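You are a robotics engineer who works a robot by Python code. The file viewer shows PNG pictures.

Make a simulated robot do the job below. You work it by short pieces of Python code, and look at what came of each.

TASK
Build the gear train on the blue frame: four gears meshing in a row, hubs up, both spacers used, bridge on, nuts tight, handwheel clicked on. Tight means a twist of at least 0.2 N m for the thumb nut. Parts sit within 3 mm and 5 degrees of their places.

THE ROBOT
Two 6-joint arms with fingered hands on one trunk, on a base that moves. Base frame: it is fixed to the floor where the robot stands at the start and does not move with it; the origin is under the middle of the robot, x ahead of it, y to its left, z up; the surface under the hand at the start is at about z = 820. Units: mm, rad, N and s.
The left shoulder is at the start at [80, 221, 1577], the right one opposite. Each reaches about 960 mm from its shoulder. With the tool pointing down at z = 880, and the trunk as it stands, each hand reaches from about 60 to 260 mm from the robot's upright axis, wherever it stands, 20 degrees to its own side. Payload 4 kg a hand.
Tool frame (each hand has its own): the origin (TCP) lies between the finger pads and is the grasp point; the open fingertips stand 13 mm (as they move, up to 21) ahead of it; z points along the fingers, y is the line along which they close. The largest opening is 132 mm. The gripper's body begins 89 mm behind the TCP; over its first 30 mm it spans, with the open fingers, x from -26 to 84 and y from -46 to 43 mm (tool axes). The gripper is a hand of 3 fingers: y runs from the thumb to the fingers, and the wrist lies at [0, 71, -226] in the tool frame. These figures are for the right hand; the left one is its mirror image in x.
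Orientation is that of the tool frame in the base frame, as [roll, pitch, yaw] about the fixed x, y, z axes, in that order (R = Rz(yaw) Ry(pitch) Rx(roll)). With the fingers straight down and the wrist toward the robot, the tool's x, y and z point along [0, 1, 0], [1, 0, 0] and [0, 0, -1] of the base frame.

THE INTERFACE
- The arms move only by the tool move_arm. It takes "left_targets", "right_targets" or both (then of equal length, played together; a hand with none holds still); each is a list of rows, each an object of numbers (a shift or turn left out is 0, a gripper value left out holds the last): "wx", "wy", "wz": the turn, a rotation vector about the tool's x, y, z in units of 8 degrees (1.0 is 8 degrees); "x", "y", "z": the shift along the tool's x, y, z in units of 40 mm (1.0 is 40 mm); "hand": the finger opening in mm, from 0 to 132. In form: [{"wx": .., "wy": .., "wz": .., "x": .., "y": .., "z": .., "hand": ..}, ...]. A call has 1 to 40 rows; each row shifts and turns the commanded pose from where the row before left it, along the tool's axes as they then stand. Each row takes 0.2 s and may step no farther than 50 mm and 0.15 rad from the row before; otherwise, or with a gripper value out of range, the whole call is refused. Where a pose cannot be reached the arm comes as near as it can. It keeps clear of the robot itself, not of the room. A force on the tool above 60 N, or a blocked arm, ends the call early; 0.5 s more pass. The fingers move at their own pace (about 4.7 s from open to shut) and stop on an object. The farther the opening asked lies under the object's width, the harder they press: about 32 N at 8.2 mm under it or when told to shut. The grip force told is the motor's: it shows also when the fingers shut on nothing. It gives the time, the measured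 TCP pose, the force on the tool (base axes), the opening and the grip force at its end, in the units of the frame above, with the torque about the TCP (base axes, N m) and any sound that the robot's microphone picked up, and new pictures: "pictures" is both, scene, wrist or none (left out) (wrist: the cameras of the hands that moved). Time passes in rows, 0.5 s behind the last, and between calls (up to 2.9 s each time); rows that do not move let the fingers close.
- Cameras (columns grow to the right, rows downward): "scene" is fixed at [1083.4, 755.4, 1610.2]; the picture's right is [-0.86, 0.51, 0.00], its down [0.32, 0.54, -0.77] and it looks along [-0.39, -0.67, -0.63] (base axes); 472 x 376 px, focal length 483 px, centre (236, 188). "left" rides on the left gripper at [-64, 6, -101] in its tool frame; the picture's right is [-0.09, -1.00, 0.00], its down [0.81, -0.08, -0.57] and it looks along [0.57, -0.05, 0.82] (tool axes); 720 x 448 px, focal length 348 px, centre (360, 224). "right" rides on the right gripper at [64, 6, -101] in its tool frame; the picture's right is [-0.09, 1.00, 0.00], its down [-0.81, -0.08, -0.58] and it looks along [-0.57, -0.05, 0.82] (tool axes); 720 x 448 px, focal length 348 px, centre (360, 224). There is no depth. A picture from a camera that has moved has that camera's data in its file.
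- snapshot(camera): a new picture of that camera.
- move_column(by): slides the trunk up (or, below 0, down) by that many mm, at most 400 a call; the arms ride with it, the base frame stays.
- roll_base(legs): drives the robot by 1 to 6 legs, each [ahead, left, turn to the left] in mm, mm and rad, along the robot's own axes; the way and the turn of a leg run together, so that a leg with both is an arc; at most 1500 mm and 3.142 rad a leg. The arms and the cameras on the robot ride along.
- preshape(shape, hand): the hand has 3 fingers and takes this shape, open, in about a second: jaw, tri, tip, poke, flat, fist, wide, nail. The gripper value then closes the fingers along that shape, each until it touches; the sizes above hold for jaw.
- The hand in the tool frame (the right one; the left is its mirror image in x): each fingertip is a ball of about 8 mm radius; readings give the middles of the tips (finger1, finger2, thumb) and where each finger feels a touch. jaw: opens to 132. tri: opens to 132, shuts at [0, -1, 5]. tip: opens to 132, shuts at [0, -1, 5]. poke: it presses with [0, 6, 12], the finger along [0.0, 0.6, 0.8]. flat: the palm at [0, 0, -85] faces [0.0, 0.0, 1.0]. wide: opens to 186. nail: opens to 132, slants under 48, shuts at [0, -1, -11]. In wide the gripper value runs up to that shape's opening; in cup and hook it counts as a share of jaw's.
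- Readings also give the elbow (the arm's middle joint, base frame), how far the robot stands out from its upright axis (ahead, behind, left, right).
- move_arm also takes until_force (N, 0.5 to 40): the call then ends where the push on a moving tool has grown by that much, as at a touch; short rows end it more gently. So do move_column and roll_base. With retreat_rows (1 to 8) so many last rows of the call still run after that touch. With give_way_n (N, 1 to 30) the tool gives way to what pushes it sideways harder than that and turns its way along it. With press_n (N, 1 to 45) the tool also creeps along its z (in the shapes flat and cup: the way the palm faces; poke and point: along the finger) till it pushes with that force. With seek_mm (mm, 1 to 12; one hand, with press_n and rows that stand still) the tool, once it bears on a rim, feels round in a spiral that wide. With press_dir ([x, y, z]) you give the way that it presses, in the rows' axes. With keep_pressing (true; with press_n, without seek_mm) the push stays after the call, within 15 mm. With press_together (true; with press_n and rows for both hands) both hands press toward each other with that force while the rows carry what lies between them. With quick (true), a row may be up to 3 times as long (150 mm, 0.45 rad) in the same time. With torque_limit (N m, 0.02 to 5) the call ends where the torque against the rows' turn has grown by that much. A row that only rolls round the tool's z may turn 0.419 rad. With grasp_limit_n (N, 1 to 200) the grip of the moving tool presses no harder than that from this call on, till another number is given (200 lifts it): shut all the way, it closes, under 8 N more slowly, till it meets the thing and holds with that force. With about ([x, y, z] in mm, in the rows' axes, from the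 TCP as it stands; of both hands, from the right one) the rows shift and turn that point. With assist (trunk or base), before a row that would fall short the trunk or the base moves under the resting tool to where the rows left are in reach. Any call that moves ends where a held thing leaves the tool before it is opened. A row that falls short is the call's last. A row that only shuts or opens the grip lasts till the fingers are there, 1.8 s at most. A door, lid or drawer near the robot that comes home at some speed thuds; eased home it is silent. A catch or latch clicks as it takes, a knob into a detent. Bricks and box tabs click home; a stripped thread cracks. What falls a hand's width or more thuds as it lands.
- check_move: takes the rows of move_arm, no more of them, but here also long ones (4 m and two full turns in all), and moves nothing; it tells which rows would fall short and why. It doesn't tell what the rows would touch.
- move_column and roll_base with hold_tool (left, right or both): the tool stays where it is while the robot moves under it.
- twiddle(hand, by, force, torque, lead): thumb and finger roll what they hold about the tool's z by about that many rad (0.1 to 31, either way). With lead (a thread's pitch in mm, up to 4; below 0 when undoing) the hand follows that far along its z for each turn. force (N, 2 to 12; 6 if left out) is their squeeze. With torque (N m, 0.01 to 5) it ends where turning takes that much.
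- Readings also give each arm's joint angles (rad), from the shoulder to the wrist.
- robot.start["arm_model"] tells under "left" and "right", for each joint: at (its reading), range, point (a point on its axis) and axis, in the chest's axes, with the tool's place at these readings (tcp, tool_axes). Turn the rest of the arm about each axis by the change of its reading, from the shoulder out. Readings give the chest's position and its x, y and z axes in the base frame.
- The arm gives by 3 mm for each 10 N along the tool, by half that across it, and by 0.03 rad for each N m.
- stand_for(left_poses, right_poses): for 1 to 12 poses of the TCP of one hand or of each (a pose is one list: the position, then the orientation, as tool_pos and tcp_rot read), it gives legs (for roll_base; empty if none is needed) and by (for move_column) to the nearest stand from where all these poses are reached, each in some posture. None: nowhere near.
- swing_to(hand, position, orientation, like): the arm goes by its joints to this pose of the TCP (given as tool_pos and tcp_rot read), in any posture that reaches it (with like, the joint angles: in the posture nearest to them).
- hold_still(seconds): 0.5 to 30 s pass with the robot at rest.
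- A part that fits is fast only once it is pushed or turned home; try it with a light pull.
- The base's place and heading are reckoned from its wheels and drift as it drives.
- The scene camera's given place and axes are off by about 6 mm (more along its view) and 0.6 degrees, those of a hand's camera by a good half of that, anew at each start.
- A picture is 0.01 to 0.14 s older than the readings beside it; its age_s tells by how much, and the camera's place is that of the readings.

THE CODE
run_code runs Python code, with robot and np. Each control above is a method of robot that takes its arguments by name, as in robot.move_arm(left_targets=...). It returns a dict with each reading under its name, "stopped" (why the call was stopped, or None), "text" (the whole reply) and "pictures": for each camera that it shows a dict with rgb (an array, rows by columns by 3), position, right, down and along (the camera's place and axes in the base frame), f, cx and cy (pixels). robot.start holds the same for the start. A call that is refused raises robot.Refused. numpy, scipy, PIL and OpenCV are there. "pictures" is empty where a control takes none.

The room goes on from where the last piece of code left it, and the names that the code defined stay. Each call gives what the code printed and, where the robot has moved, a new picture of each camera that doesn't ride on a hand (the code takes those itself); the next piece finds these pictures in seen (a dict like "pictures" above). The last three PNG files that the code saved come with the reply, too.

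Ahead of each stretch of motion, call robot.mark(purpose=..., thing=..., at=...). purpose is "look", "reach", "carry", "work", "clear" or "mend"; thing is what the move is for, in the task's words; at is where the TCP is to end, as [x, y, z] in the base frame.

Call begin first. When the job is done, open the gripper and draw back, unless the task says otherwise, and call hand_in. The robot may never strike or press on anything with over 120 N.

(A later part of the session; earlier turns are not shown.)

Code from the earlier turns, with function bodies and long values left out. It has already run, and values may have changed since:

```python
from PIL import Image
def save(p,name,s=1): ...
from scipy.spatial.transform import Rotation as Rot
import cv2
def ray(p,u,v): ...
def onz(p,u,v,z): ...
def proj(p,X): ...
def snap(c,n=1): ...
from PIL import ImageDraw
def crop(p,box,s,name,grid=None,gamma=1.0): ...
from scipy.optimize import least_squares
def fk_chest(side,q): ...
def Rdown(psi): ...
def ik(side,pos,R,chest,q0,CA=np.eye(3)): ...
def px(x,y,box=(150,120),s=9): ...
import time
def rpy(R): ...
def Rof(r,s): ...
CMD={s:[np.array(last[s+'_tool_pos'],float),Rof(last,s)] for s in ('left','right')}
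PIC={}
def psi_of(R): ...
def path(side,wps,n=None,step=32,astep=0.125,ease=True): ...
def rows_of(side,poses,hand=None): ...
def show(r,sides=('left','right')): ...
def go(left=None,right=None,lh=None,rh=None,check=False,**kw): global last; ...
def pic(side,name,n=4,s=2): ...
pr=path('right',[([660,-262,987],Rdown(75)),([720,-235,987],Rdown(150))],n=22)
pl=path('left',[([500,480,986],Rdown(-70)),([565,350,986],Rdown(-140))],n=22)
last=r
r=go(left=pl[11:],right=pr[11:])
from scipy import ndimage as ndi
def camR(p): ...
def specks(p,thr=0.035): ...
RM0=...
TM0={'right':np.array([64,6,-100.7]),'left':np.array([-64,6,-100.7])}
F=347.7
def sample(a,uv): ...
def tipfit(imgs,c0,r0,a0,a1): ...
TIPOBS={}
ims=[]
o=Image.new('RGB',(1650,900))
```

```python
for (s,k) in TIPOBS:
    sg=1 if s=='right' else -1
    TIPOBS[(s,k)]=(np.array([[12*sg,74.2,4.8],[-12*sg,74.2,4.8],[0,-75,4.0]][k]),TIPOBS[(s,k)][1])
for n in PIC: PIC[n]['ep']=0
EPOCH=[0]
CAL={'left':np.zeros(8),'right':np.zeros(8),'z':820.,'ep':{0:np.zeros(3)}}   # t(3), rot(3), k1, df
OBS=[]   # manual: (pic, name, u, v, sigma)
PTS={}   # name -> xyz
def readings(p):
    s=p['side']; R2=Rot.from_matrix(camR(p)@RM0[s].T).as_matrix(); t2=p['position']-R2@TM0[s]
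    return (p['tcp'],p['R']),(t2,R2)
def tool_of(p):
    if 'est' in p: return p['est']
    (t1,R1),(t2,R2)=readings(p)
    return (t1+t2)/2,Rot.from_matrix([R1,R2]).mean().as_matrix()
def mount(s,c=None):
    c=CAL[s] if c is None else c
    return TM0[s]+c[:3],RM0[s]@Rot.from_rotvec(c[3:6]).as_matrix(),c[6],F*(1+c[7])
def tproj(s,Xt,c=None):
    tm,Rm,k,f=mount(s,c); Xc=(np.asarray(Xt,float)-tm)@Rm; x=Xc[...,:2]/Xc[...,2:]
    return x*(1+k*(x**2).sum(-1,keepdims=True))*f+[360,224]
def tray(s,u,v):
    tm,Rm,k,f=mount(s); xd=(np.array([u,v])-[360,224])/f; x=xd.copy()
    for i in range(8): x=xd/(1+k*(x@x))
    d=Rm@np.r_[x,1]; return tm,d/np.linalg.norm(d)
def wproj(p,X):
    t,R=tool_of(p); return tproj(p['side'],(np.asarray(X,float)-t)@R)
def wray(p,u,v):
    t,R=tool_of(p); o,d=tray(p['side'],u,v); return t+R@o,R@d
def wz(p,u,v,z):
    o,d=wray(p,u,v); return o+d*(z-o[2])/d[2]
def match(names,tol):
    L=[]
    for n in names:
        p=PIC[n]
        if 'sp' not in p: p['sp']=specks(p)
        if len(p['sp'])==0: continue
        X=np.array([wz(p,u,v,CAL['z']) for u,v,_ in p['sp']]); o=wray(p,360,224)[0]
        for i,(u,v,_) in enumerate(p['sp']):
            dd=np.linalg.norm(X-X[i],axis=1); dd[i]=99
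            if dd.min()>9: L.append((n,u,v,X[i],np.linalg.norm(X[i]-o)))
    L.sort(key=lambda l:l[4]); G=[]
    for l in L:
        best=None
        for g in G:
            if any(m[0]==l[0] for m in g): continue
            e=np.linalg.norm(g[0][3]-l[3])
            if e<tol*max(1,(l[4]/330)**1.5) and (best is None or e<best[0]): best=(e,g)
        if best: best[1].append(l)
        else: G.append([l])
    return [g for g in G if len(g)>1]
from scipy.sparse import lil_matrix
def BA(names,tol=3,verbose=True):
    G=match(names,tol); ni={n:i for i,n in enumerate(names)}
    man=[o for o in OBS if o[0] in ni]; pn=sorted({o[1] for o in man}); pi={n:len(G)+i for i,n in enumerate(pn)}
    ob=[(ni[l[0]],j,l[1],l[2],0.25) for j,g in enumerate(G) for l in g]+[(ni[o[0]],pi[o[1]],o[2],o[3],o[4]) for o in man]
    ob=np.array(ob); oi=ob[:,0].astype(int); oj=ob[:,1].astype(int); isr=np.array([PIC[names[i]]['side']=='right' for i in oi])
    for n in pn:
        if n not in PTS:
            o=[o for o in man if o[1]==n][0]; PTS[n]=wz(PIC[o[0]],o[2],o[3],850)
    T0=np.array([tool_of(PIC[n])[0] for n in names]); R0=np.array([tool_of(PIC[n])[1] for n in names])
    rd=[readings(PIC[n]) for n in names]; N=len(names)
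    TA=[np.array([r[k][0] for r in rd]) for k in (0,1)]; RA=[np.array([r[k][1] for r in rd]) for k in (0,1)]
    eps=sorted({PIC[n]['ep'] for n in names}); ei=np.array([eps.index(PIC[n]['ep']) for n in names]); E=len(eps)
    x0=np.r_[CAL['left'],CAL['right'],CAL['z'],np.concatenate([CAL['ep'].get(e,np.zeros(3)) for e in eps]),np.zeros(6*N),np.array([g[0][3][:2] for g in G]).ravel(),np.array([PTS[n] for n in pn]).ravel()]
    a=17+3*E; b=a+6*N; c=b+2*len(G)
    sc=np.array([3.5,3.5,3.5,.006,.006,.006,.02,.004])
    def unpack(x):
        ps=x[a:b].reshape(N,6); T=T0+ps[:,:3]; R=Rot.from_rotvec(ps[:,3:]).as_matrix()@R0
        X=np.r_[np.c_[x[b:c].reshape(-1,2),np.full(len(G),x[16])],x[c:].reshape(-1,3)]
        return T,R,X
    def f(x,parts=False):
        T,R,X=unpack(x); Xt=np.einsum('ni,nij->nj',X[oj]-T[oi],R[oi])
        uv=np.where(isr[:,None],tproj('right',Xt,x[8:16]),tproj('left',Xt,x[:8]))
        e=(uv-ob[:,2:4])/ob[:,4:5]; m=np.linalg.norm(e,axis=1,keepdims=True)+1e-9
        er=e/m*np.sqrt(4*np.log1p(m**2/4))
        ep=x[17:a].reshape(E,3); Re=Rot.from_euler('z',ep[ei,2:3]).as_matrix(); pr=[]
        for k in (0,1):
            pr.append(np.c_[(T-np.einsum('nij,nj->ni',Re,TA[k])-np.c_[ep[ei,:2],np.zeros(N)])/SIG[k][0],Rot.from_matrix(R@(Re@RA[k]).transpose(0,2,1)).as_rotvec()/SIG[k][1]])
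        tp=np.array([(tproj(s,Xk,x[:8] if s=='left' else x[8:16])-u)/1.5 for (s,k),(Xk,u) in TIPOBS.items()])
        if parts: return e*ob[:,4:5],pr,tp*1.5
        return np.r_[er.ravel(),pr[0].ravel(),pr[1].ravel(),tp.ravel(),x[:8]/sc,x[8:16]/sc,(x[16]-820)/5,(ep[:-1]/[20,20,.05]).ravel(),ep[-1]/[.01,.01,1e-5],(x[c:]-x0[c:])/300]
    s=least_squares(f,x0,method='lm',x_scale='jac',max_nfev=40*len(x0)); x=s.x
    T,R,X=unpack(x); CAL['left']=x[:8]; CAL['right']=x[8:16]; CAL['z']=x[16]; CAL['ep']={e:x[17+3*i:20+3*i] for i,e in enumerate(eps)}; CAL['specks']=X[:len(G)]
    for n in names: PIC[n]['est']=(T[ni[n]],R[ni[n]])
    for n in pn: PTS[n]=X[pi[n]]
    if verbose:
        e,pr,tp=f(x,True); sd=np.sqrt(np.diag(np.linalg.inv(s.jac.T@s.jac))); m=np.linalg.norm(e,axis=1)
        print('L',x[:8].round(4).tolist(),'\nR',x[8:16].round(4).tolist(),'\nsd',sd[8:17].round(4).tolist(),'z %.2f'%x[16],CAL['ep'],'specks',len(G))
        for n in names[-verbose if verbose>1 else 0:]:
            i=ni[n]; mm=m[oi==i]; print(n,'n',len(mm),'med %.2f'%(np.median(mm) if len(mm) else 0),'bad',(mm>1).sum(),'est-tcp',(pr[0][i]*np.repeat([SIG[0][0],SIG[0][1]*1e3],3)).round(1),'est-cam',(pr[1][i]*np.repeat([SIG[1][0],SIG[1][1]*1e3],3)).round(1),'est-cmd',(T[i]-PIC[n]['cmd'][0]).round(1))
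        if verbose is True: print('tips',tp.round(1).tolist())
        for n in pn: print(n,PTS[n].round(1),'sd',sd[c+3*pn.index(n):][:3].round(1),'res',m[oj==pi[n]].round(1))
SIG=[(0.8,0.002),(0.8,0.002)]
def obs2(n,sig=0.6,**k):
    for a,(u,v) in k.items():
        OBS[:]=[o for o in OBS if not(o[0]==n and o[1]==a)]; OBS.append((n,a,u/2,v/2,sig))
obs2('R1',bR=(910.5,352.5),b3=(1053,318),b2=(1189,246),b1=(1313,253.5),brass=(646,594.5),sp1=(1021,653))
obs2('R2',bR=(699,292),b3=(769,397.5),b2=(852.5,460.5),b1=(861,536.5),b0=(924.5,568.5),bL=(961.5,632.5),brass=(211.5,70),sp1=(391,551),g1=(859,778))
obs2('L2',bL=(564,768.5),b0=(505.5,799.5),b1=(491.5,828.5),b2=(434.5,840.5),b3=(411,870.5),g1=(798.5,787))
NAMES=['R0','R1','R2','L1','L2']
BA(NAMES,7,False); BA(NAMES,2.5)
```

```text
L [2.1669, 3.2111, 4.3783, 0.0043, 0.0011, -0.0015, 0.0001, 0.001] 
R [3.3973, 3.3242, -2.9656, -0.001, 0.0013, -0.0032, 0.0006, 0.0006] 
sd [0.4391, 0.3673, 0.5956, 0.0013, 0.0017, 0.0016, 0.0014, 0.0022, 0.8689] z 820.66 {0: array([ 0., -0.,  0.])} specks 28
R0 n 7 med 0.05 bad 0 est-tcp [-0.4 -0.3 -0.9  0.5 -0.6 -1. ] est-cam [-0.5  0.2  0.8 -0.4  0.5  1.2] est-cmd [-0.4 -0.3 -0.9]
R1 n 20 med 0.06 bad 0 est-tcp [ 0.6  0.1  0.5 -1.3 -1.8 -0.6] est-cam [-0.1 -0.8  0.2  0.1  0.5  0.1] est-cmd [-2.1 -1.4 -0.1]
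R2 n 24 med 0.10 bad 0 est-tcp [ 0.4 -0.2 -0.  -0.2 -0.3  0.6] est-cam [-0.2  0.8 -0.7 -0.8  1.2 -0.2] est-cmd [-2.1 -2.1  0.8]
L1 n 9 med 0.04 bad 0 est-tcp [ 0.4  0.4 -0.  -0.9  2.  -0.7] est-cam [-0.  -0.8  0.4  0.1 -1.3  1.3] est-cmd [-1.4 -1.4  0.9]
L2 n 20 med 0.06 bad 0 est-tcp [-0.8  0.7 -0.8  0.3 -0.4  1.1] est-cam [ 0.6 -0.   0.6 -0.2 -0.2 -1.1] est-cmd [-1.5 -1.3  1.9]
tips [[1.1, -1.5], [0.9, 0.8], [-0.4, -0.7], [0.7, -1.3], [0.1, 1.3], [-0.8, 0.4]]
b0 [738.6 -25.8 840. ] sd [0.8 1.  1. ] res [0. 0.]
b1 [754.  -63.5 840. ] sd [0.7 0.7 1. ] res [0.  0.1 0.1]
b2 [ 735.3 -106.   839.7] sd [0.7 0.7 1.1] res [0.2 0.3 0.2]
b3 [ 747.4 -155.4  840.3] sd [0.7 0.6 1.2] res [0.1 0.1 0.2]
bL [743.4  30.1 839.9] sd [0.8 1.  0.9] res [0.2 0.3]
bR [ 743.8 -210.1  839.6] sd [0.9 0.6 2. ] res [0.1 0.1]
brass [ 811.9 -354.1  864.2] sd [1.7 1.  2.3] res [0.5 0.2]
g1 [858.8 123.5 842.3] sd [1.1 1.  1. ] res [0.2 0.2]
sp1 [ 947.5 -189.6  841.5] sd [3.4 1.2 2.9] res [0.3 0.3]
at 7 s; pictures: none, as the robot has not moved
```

```python
def ortho(p,c,z,half,s=8):
    g=(np.arange(int(2*half*s))+0.5)/s-half
    Y,X=np.meshgrid(c[1]-g,c[0]-g)  # up=+x, left=+y
    uv=wproj(p,np.stack([X,Y,np.full_like(X,z)],-1))
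    a=cv2.remap(p['rgb'].astype(np.float32),(uv[...,0]-.5).astype(np.float32),(uv[...,1]-.5).astype(np.float32),cv2.INTER_CUBIC)
    return Image.fromarray(a.clip(0,255).astype(np.uint8))
def ring(im,r,s,col=(255,0,0),off=(0,0)):
    d=ImageDraw.Draw(im); cx=im.width/2-off[1]*s; cy=im.height/2-off[0]*s; d.ellipse([cx-r*s,cy-r*s,cx+r*s,cy+r*s],outline=col)
    return im
def tile(ims,name,cols=None):
    cols=cols or len(ims); w=max(i.width for i in ims); h=max(i.height for i in ims); rows=-(-len(ims)//cols)
    o=Image.new('RGB',(w*cols,h*rows))
    for k,i in enumerate(ims): o.paste(i,(k%cols*w,k//cols*h))
    o.save(name)
TH=np.linspace(0,2*np.pi,49)
def circ(c,z,r): return np.c_[c[0]+r*np.cos(TH),c[1]+r*np.sin(TH),np.full(len(TH),z)]
def overlay(p,curves,size=700,pad=12,box=None,gamma=1.0,uvs=()):
    U=[wproj(p,c) for c in curves]+list(uvs); A=np.concatenate(U)
    if box is None: box=(int(A[:,0].min()-pad),int(A[:,1].min()-pad),int(A[:,0].max()+pad),int(A[:,1].max()+pad))
    s=max(1,int(size/max(box[2]-box[0],box[3]-box[1]))); im=crop(p,box,s,None,10 if s>4 else 20,gamma); d=ImageDraw.Draw(im)
    for k,u in enumerate(U):
        for q in (u-box[:2])*s: d.ellipse([q[0]-1,q[1]-1,q[0]+1,q[1]+1],fill=(0,255,0) if k<len(curves) else (255,0,255))
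    return im
ZT=CAL['z']
L1,L2,R1,R2,R0=[PIC[n] for n in ('L1','L2','R1','R2','R0')]
g2=wz(L2,275.6,305.4,ZT+22); g3=wz(L1,263.5,117.5,ZT+33); print(g2,g3)
ims=[ring(ortho(L2,g2,ZT+10,46,7),40,7),ring(ortho(L2,PTS['g1'],ZT+10,46,7),36,7),ring(ortho(L1,g3,ZT+10,46,7),36,7),ring(ortho(L1,g3,ZT+21,23,14),14,14)]
tile(ims,'a.png',2)
def vert(p,top,base,zb):
    B=wz(p,*base,zb); o,d=wray(p,*top); t=((B-o)[:2]@d[:2])/(d[:2]@d[:2]); return B.round(1),(o+t*d).round(1)
for t,b in [((1355,155),(1236,119)),((1425,275),(1302,218)),((1374,402),(1275,335))]:
    print([vert(R2,np.array(t)/2,np.array(b)/2,z) for z in (833,837)])
print('sp2',vert(L2,(469.6,271),(468,265.5),ZT))
print('block',vert(L2,(380.5,249),(379.5,237),ZT))
for z in (835,837): print((wz(L2,339,280,z)+wz(L2,419,279,z))/2)
for z in (885,890,895):
    A=np.array([wz(R2,u/2,v/2,z) for u,v in [(1355,155),(1425,275),(1374,402)]]); print(z,A[:,:2].round(1).tolist(),np.linalg.norm(A[0]-A[2]),np.linalg.norm(PTS['b3']-PTS['b1']))
tile([crop(R2,(600,35,720,215),5,None,10),crop(R2,(170,230,330,300),5,None,10)],'b.png')
```

```text
[647.576 142.054 842.655] [538.228 422.115 853.655]
[(array([ 559.8, -152.3,  833. ]), array([ 559.5, -152.7,  887.1])), (array([ 561.6, -154.5,  837. ]), array([ 561.3, -154.8,  890.2]))]
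[(array([ 547.8, -102.8,  833. ]), array([ 548. , -102.7,  888.1])), (array([ 549.8, -105.8,  837. ]), array([ 550. , -105.6,  891.3]))]
[(array([565.5, -57.5, 833. ]), array([565.3, -57.6, 885.3])), (array([567.2, -61.1, 837. ]), array([567. , -61.2, 888.5]))]
sp2 (array([759.5, 303.6, 820.7]), array([759.3, 303.2, 828.6]))
block (array([670.7, 264.6, 820.7]), array([670.8, 264.6, 838.7]))
[700.191 235.695 835.   ]
[698.72  236.931 837.   ]
885 [[558.3, -151.2], [546.0, -99.8], [565.1, -57.2]] 94.26898902611947 92.16897175019912
890 [[561.1, -154.6], [549.2, -104.4], [567.8, -62.9]] 91.9829759641713 92.16897175019912
895 [[564.0, -158.0], [552.3, -109.1], [570.4, -68.5]] 89.69696290222316 92.16897175019912
at 7 s; pictures: a.png, b.png
```

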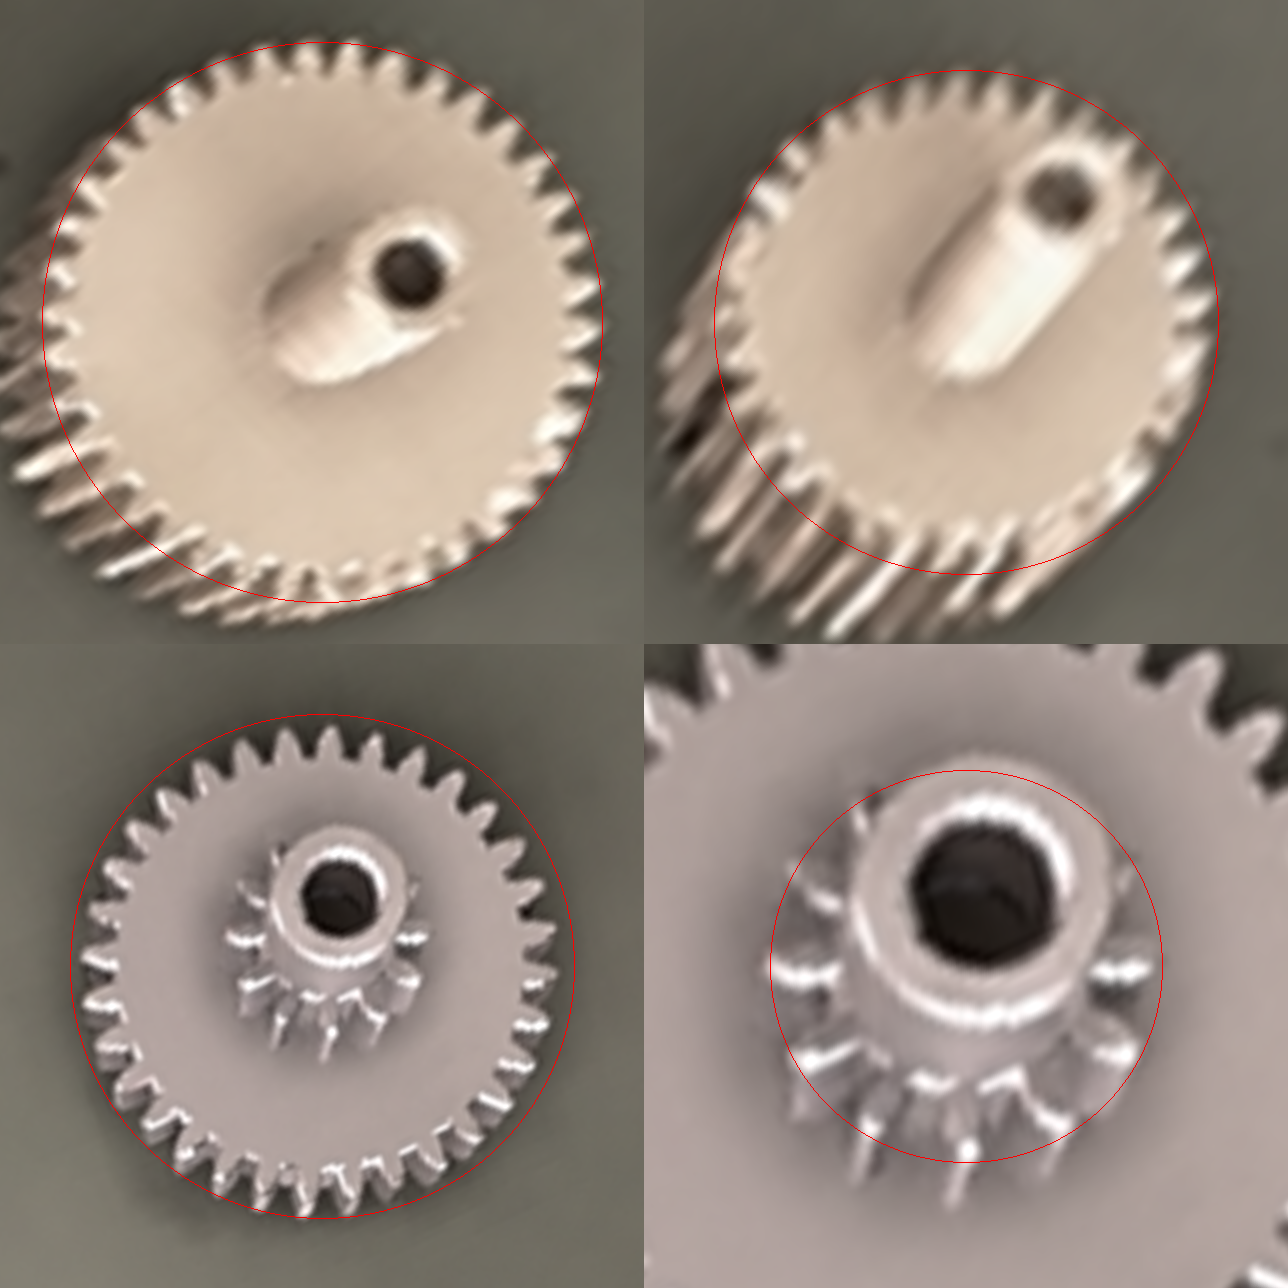

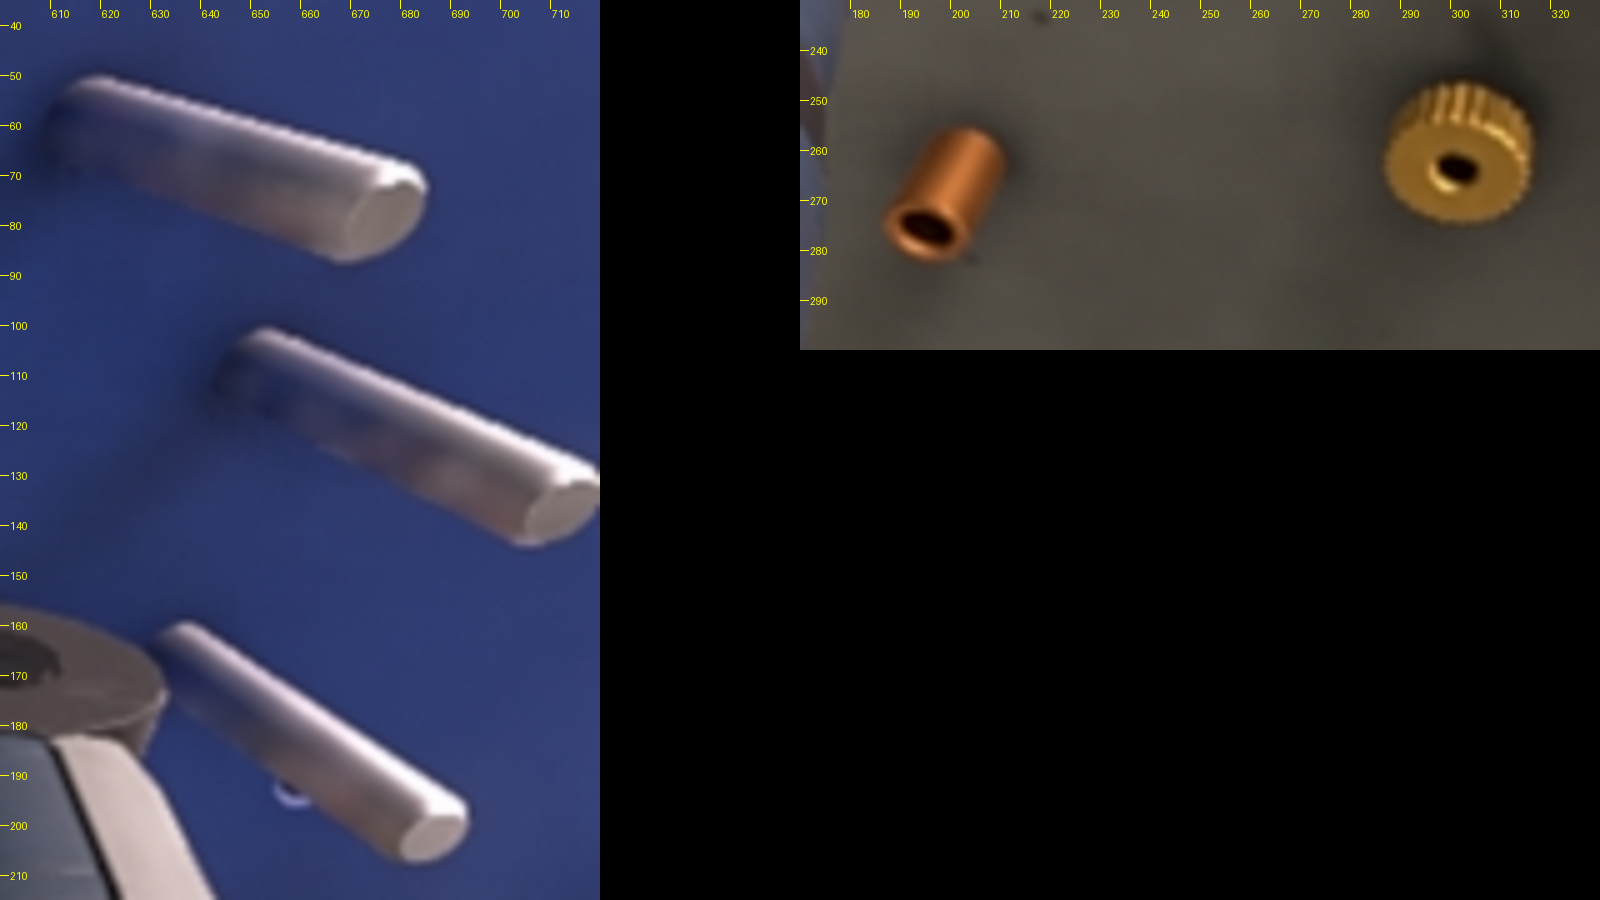

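```python
for side in ('left','right'):
    q=np.array(last[side+'_joint angles'])
    for cz in (1500,1420,1380,1335):
        q,e=ik(side,CMD[side][0],CMD[side][1],np.array([5.3,1.4,cz]),q); print(side,cz,q.round(2),round(e,1))
ch=np.array([185.3,1.4,1335])
def psirange(side,p,ch):
    sg=1 if side=='right' else -1; out=[]
    q,e=ik(side,p,Rdown(sg*150),ch,np.array([0,0,0,1.2,0,-1.2,-2.2]))
    for psi in range(80,226,5):
        qq,e=ik(side,p,Rdown(sg*psi),ch,q)
        if e<0.3: out.append(sg*psi)
    return (out[0],out[-1]) if out else None
for side,n,p in [('right','sp1',[947,-190,840]),('right','a3',[561,-155,855]),('right','a3h',[561,-155,945]),('right','a1h',[568,-63,960]),('right','brass',[812,-354,865]),('right','bridge',[744,-90,850]),('right','bridge2',[557,-90,945]),('right','bridge2',[557,-90,895]),('right','postR',[557,-210,920]),('right','postL',[557,30,920]),('right','wheel2',[552,-25,960]),('left','a2h',[549,-105,950]),('left','a3h',[561,-155,940]),('left','hole',[552,-25,950]),('left','sp2',[759,303,835]),('left','shaft',[698,237,950]),('left','g3',[538,422,860])]:
    print(side,n,psirange(side,p,ch))
```

```text
left 1500 [ 0.19  0.17  0.    1.72 -0.33 -1.28 -2.64] 0.0
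left 1420 [ 0.19  0.24  0.    1.88 -0.32 -1.49 -2.71] 0.0
left 1380 [ 0.19  0.29  0.    1.94 -0.32 -1.59 -2.75] 0.0
left 1335 [ 0.19  0.36  0.    1.99 -0.32 -1.71 -2.79] 0.0
right 1500 [-0.04  0.57  0.    1.13 -0.39 -1.12 -2.52] 0.0
right 1420 [-0.04  0.6   0.    1.31 -0.36 -1.31 -2.6 ] 0.0
right 1380 [-0.04  0.63  0.    1.37 -0.35 -1.4  -2.63] 0.0
right 1335 [-0.04  0.68  0.    1.43 -0.35 -1.5  -2.67] 0.0
right sp1 (115, 175)
right a3 (110, 185)
right a3h (130, 180)
right a1h (150, 195)
right brass (80, 155)
right bridge (100, 185)
right bridge2 (140, 195)
right bridge2 (130, 195)
right postR (115, 170)
right postL (150, 210)
right wheel2 (155, 200)
left a2h (-160, -215)
left a3h (-155, -220)
left hole (-155, -210)
left sp2 (-80, -160)
left shaft (-110, -165)
left g3 (-80, -135)
at 7 s; pictures: none, as the robot has not moved
```

```python
robot.mark(purpose='reach',thing='spacers',at=[947,-190,840])
r=robot.move_column(by=-240,hold_tool='both'); last=r; show(r); print(r['chest position'])
if r['stopped'] is None:
    pic('right','R3',s=0)['ep']=0; pic('left','L3',s=0)['ep']=0
    r=robot.roll_base(legs=[[180,0,0]]); last=r; show(r); print(r['chest position'],r['robot x, y, heading'],r['chest axes'])
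    for s in CMD: CMD[s]=[np.array(r[s+'_tool_pos'],float),Rof(r,s)]
    pic('right','R4')['ep']=1; pic('left','L4')['ep']=1
```

```text
t 11.1 stopped: None
left pos [564.3, 347.5, 988.5] cmd [565. 350. 986.] psi -140.0 z [-0.001  0.003] F [0.0, 0.8, 0.6] T [0.01, 0.0, -0.04] open 131.8 grip 0.0
   tips [[-11.8, 73.4, 5.7], [11.9, 74.2, 4.2], [0.3, -75.5, 4.0]] q [0.188, 0.356, 0.0, 2.007, -0.325, -1.721, -2.787]
right pos [717.1, -237.5, 989.3] cmd [ 720. -235.  987.] psi 149.7 z [0.004 0.001] F [0.3, 0.2, 0.5] T [0.01, 0.04, -0.01] open 131.9 grip 0.1
   tips [[12.7, 74.9, 5.5], [-11.7, 74.4, 4.3], [-0.2, -74.4, 3.9]] q [-0.033, 0.665, 0.0, 1.468, -0.349, -1.511, -2.67]
[4.9, 1.4, 1337.4]
t 13.7 stopped: None
left pos [744.1, 348.9, 988.4] cmd [565. 350. 986.] psi -140.0 z [-0.001  0.003] F [0.2, 0.9, 0.2] T [0.0, -0.03, 0.01] open 131.8 grip 0.1
   tips [[-11.8, 73.4, 5.7], [11.9, 74.2, 4.2], [0.3, -75.5, 4.0]] q [0.19, 0.353, 0.0, 2.007, -0.323, -1.717, -2.787]
right pos [898.1, -234.6, 987.7] cmd [ 720. -235.  987.] psi 149.7 z [0.004 0.002] F [0.6, 1.1, 0.3] T [0.03, -0.01, -0.03] open 131.9 grip 0.1
   tips [[12.7, 74.9, 5.5], [-11.7, 74.4, 4.3], [-0.2, -74.4, 3.9]] q [-0.033, 0.665, 0.0, 1.466, -0.349, -1.51, -2.669]
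[184.6, 1.2, 1336.7] [180.6, 0.5, -0.002] [[1.0, 0.0004, -0.0028], [-0.0004, 1.0, -0.0003], [0.0028, 0.0003, 1.0]]
at 14 s; pictures: scene, R4.png, L4.png
```

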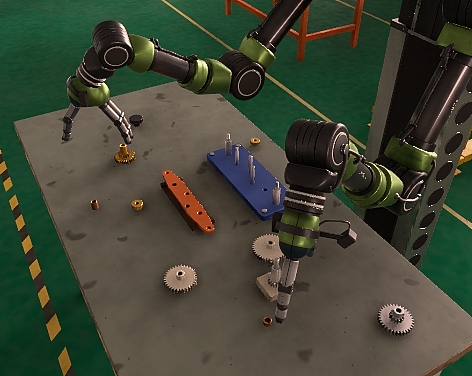

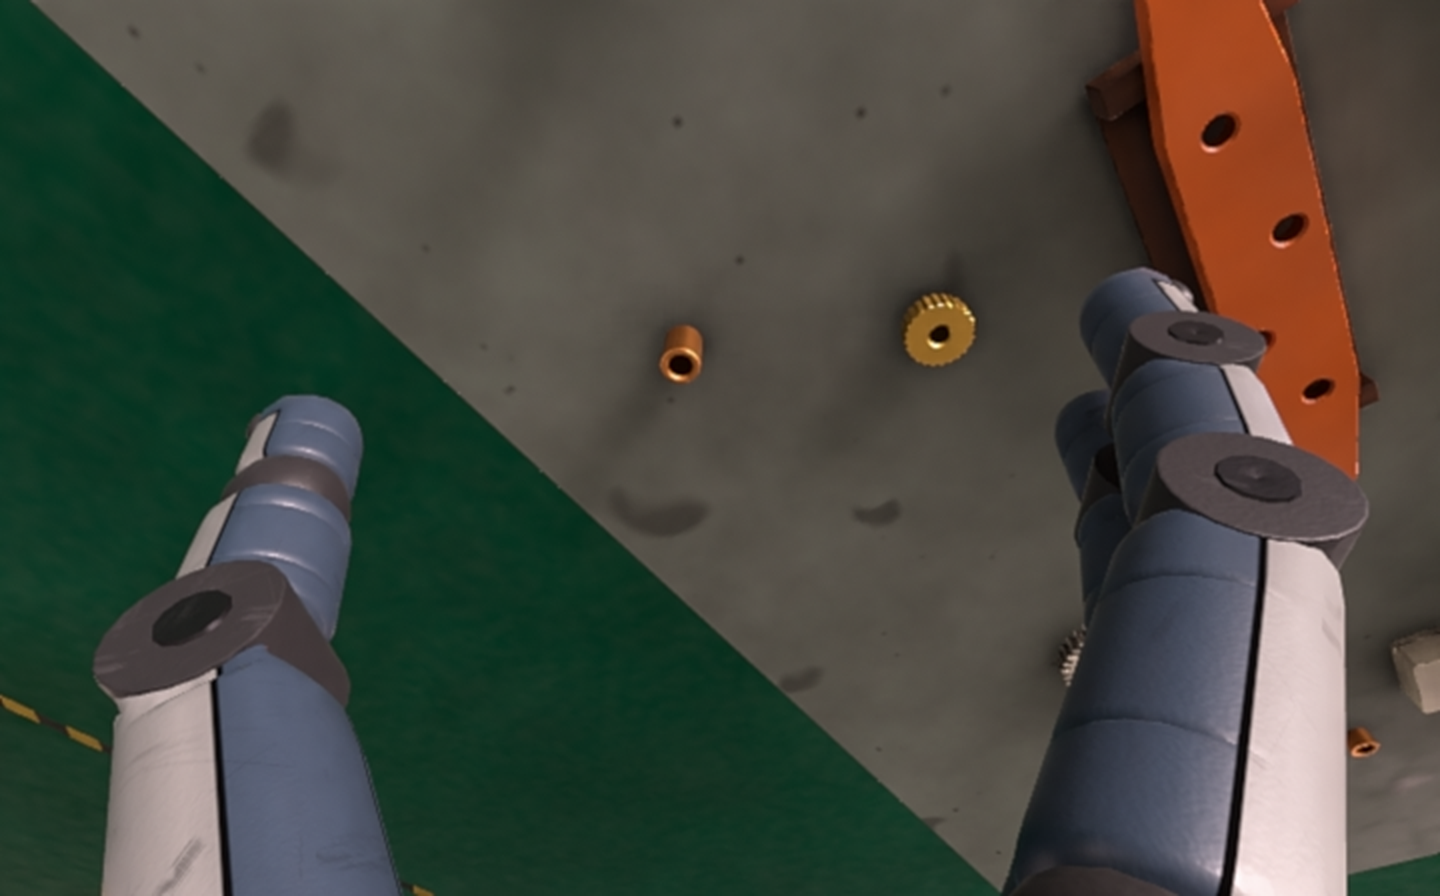

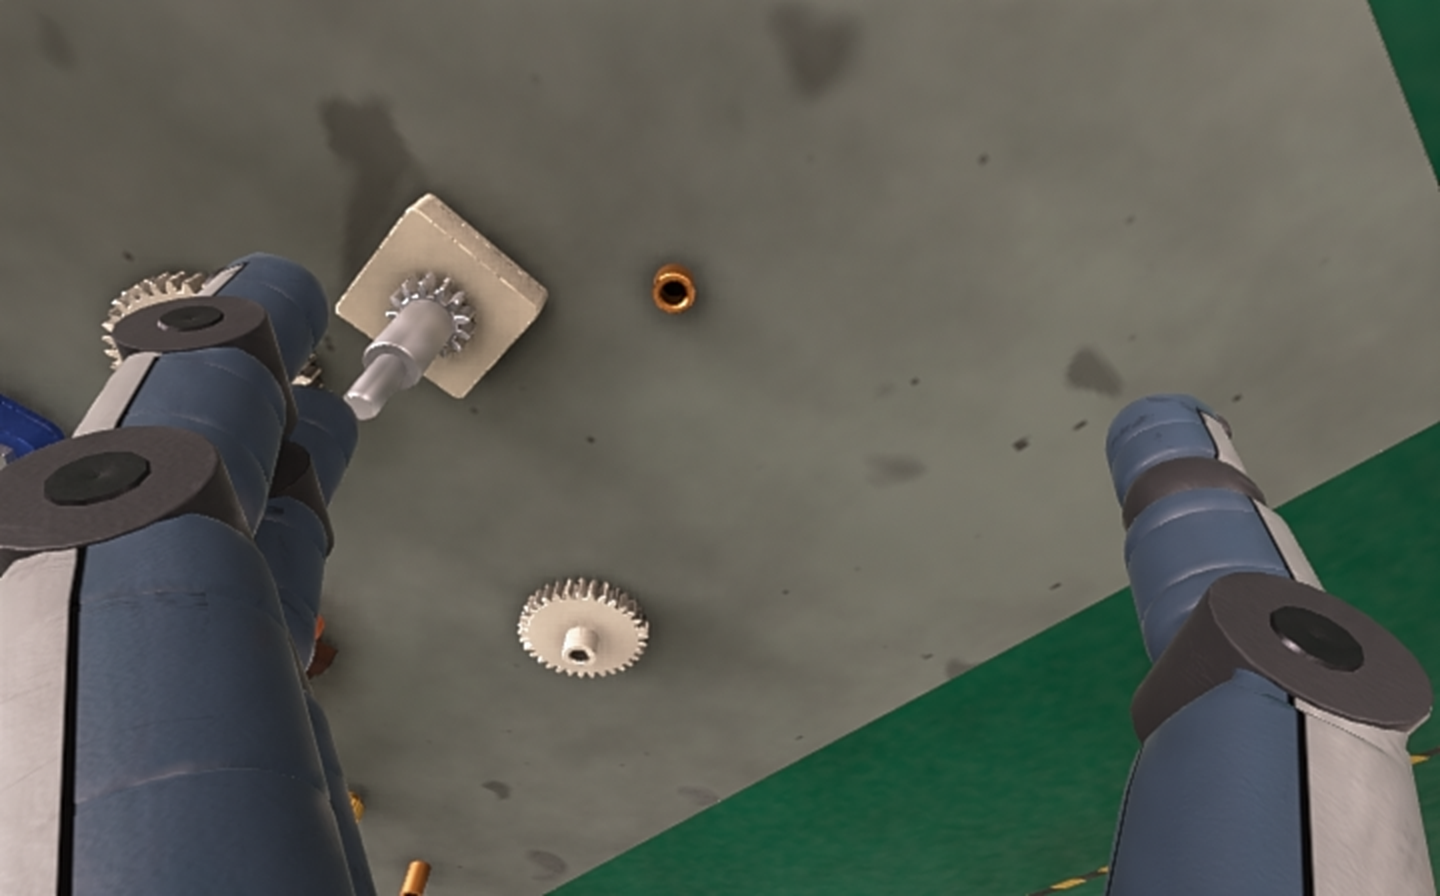

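```python
_pic=pic
def pic(side,name,n=4,s=2):
    p=_pic(side,name,n,s); p['ep']=1
    if side!='scene' and name not in NAMES: NAMES.append(name)
    return p
obs2('R4',b3=(1219,132),b2=(1289,229.5),b0=(1319,389),sp1=(680.5,365),nut1=(939,335),sp2=(1366,748))
obs2('R2',nut1=(603,528))
obs2('L4',sp2=(675,292),g1=(578.5,655),shaft=(361,407))
obs2('L2',sp2=(939.2,542),shaft=(766,682))
NAMES+=['R3','L3','R4','L4']
t0=time.time(); BA(NAMES,7,False); BA(NAMES,2.5); print(time.time()-t0)
ZT=CAL['z']
def cyl(c,z0,z1,r,ri=None): return [circ(c,z0,r),circ(c,z1,r)]+([circ(c,z1,ri)] if ri else [])
tile([overlay(PIC['R4'],cyl(PTS['sp1'],ZT,PTS['sp1'][2],8,5),500),overlay(PIC['L4'],cyl(PTS['sp2'],ZT,PTS['sp2'][2],8,5),500),overlay(PIC['R4'],cyl(PTS['nut1'],ZT,PTS['nut1'][2],14,4),500),crop(PIC['L4'],(160,125,245,215),6,None,10)],'a.png',2)
```

```text
L [2.1744, 3.3596, 4.4547, 0.0041, 0.0022, -0.0013, 0.0004, 0.0002] 
R [3.5192, 3.4191, -2.9458, -0.002, 0.0007, -0.0033, 0.0001, 0.0008] 
sd [0.3953, 0.3079, 0.5222, 0.0009, 0.0012, 0.0011, 0.0009, 0.0018, 0.5323] z 820.41 {0: array([1.154, 0.834, 0.002]), 1: array([-0., -0., -0.])} specks 64
R0 n 7 med 0.05 bad 0 est-tcp [-0.3 -0.3 -0.9  0.5 -0.8 -1.1] est-cam [-0.4  0.2  0.8 -0.3  0.4  1.1] est-cmd [ 1.4  1.9 -0.9]
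R1 n 27 med 0.06 bad 0 est-tcp [ 0.6 -0.   0.5 -1.2 -1.2 -0.5] est-cam [-0.2 -0.8  0.2  0.2  1.1  0.1] est-cmd [-0.4  0.8 -0.1]
R2 n 28 med 0.13 bad 1 est-tcp [ 0.5 -0.4 -0.2 -1.   0.3  0.6] est-cam [-0.1  0.7 -0.9 -1.7  1.9 -0.2] est-cmd [-0.3  0.1  0.6]
L1 n 11 med 0.05 bad 1 est-tcp [ 0.4  0.3  0.  -1.1  2.  -0.9] est-cam [-0.1 -0.9  0.4 -0.1 -1.2  1. ] est-cmd [-1.4  0.4  0.9]
L2 n 41 med 0.09 bad 1 est-tcp [-0.9  0.5 -0.9 -0.1  0.1  0.8] est-cam [ 0.6 -0.2  0.5 -0.6  0.3 -1.3] est-cmd [-1.2  0.6  1.8]
R3 n 20 med 0.06 bad 1 est-tcp [ 0.2  0.4 -0.6  0.7 -0.7 -0.2] est-cam [-0.1  0.2  0.3  0.8  0.1 -0.4] est-cmd [-1.1  0.3  1.7]
L3 n 32 med 0.06 bad 1 est-tcp [-0.7  0.7  0.3 -1.1 -0.8  0.2] est-cam [ 0.6 -0.3 -0.4  1.2  0.7  0.3] est-cmd [-1.   0.2  2.8]
R4 n 25 med 0.06 bad 0 est-tcp [ 0.5 -0.5  0.3  0.1 -1.1  0.4] est-cam [-0.8  0.4  0.3  1.1 -0.6  0.4] est-cmd [ 0.5 -0.5  0.3]
L4 n 27 med 0.12 bad 1 est-tcp [-0.4  1.2 -0.2  0.1 -0.8  0.5] est-cam [ 0.7 -1.   0.3  0.8 -0.6  0.1] est-cmd [-0.4  1.2 -0.2]
tips [[1.1, -1.5], [0.8, 0.7], [-0.3, -0.8], [0.7, -1.2], [0.1, 1.4], [-0.9, 0.5]]
b0 [739.7 -23.8 839.9] sd [0.6 0.8 0.7] res [0.2 0.2 0.2]
b1 [755.4 -61.1 839.9] sd [0.6 0.7 0.7] res [0.1 0.3 0.2]
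b2 [ 736.7 -103.8  839.8] sd [0.6 0.6 0.7] res [0.2 0.2 0.2 0.2]
b3 [ 749.3 -152.9  839.9] sd [0.6 0.6 0.7] res [0.1 0.2 0.6 0.3]
bL [744.6  32.2 839.8] sd [0.7 0.9 0.7] res [0.3 0.3]
bR [ 745.6 -207.8  839.2] sd [1.  0.7 1.9] res [0.1 0.1]
brass [ 813.9 -351.8  864.1] sd [1.7 0.9 2.2] res [0.5 0.2]
g1 [860.  125.9 842.2] sd [0.7 0.8 0.7] res [0.3 0.1 0.1]
nut1 [ 857.9 -135.   835.1] sd [0.7 0.9 1.3] res [0.2 0.2]
shaft [699.4 239.4 907.4] sd [0.6 0.9 0.9] res [0.3 0.4]
sp1 [ 949.3 -187.1  841.2] sd [1.  0.7 1.1] res [0.4 0.1 0.2]
sp2 [758.3 306.6 830.5] sd [0.7 0.7 0.8] res [0.4 0.7 0.5]
5.711826801300049
at 14 s; pictures: a.png
```

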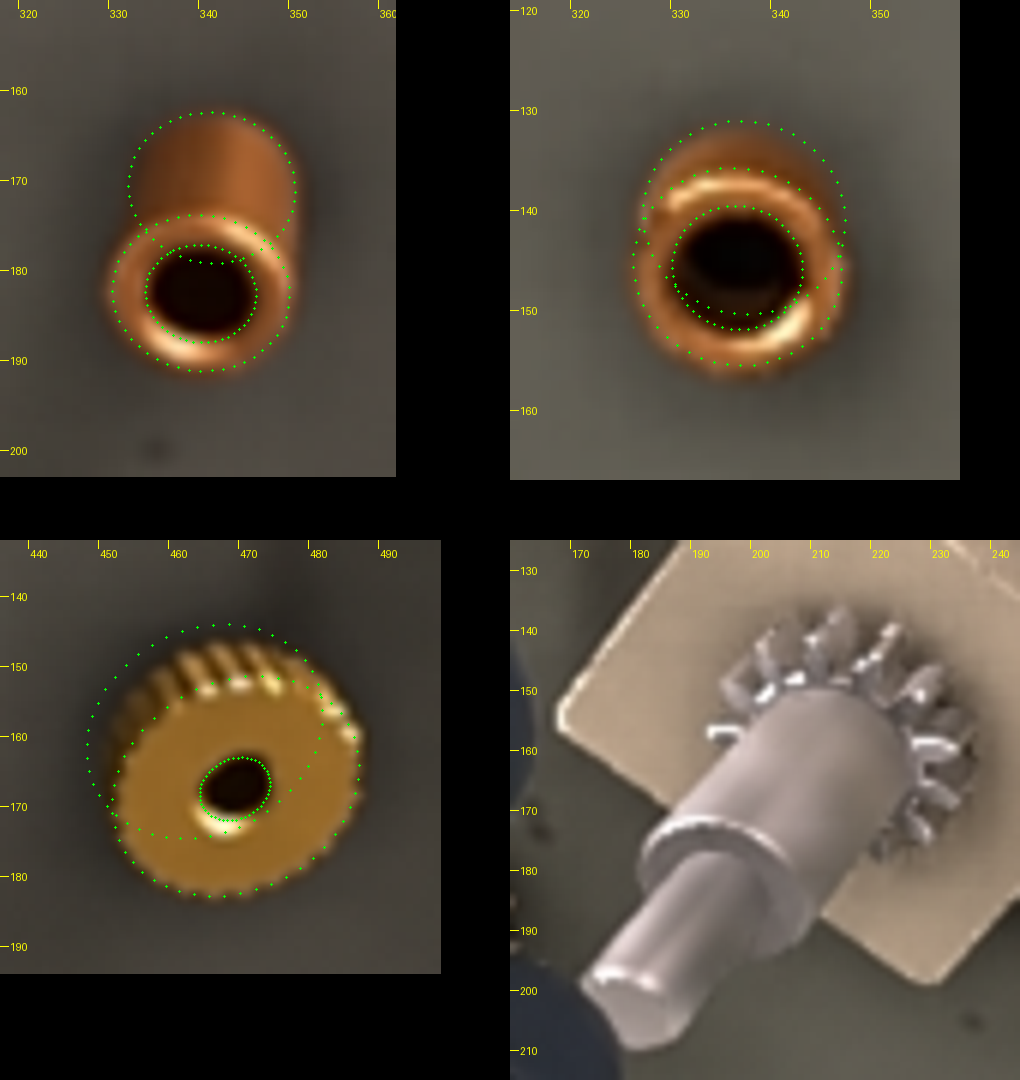

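```python
def sync(side,name):
    t,R=tool_of(PIC[name]); CMD[side]=[t.copy(),R.copy()]
sync('right','R4'); sync('left','L4')
sp1=PTS['sp1'].copy(); sp2=PTS['sp2'].copy()
RR_=Rdown(150); RL_=Rdown(-152)
def tcp_for(c,z,R,off=(0,1.5)): return np.r_[c[:2],z]-R@np.r_[off,0]
pr=path('right',[(tcp_for(sp1,925,RR_)+[-8,-8,0],RR_),(tcp_for(sp1,875,RR_),RR_)],n=16)
pl=path('left',[(tcp_for(sp2,930,RL_)+[0,5,0],RL_)],n=12,ease=False)
a=pl[-1][0]; b=tcp_for(sp2,868,RL_); pl+=[(a+(b-a)*k,RL_) for k in (0.22,0.52,0.82,1)]
robot.mark(purpose='reach',thing='spacers',at=tcp_for(sp1,840,RR_).tolist())
r=go(left=pl,right=pr,lh=34,rh=34)
pic('right','R5'); pic('left','L5');
```

```text
t 17.4 stopped: None
left pos [758.7, 306.6, 868.1] cmd [759.6 307.3 868. ] psi -152.1 z [-0.003 -0.003] F [0.1, -0.5, 0.1] T [-0.02, -0.01, 0.02] open 34.7 grip 0.1
   tips [[-12.6, 25.4, 5.1], [11.5, 25.8, 5.4], [0.2, -26.4, 3.7]] q [0.12, 0.201, 0.0, 1.829, -0.236, -1.368, -2.803]
right pos [950.5, -188.3, 875.2] cmd [ 950.6 -187.8  875. ] psi 149.7 z [0.001 0.001] F [0.4, -0.1, 0.1] T [0.02, 0.01, -0.03] open 34.0 grip 0.0
   tips [[12.2, 24.3, 4.9], [-11.3, 23.8, 4.5], [-0.2, -25.4, 3.7]] q [-0.106, 0.75, 0.0, 0.967, -0.429, -1.155, -2.445]
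  > left joints allow a turn about the tool's z of: [0.175, -1.222]
  > right joints allow a turn about the tool's z of: [0.698, -0.349]
at 17 s; pictures: scene, R5.png, L5.png
```

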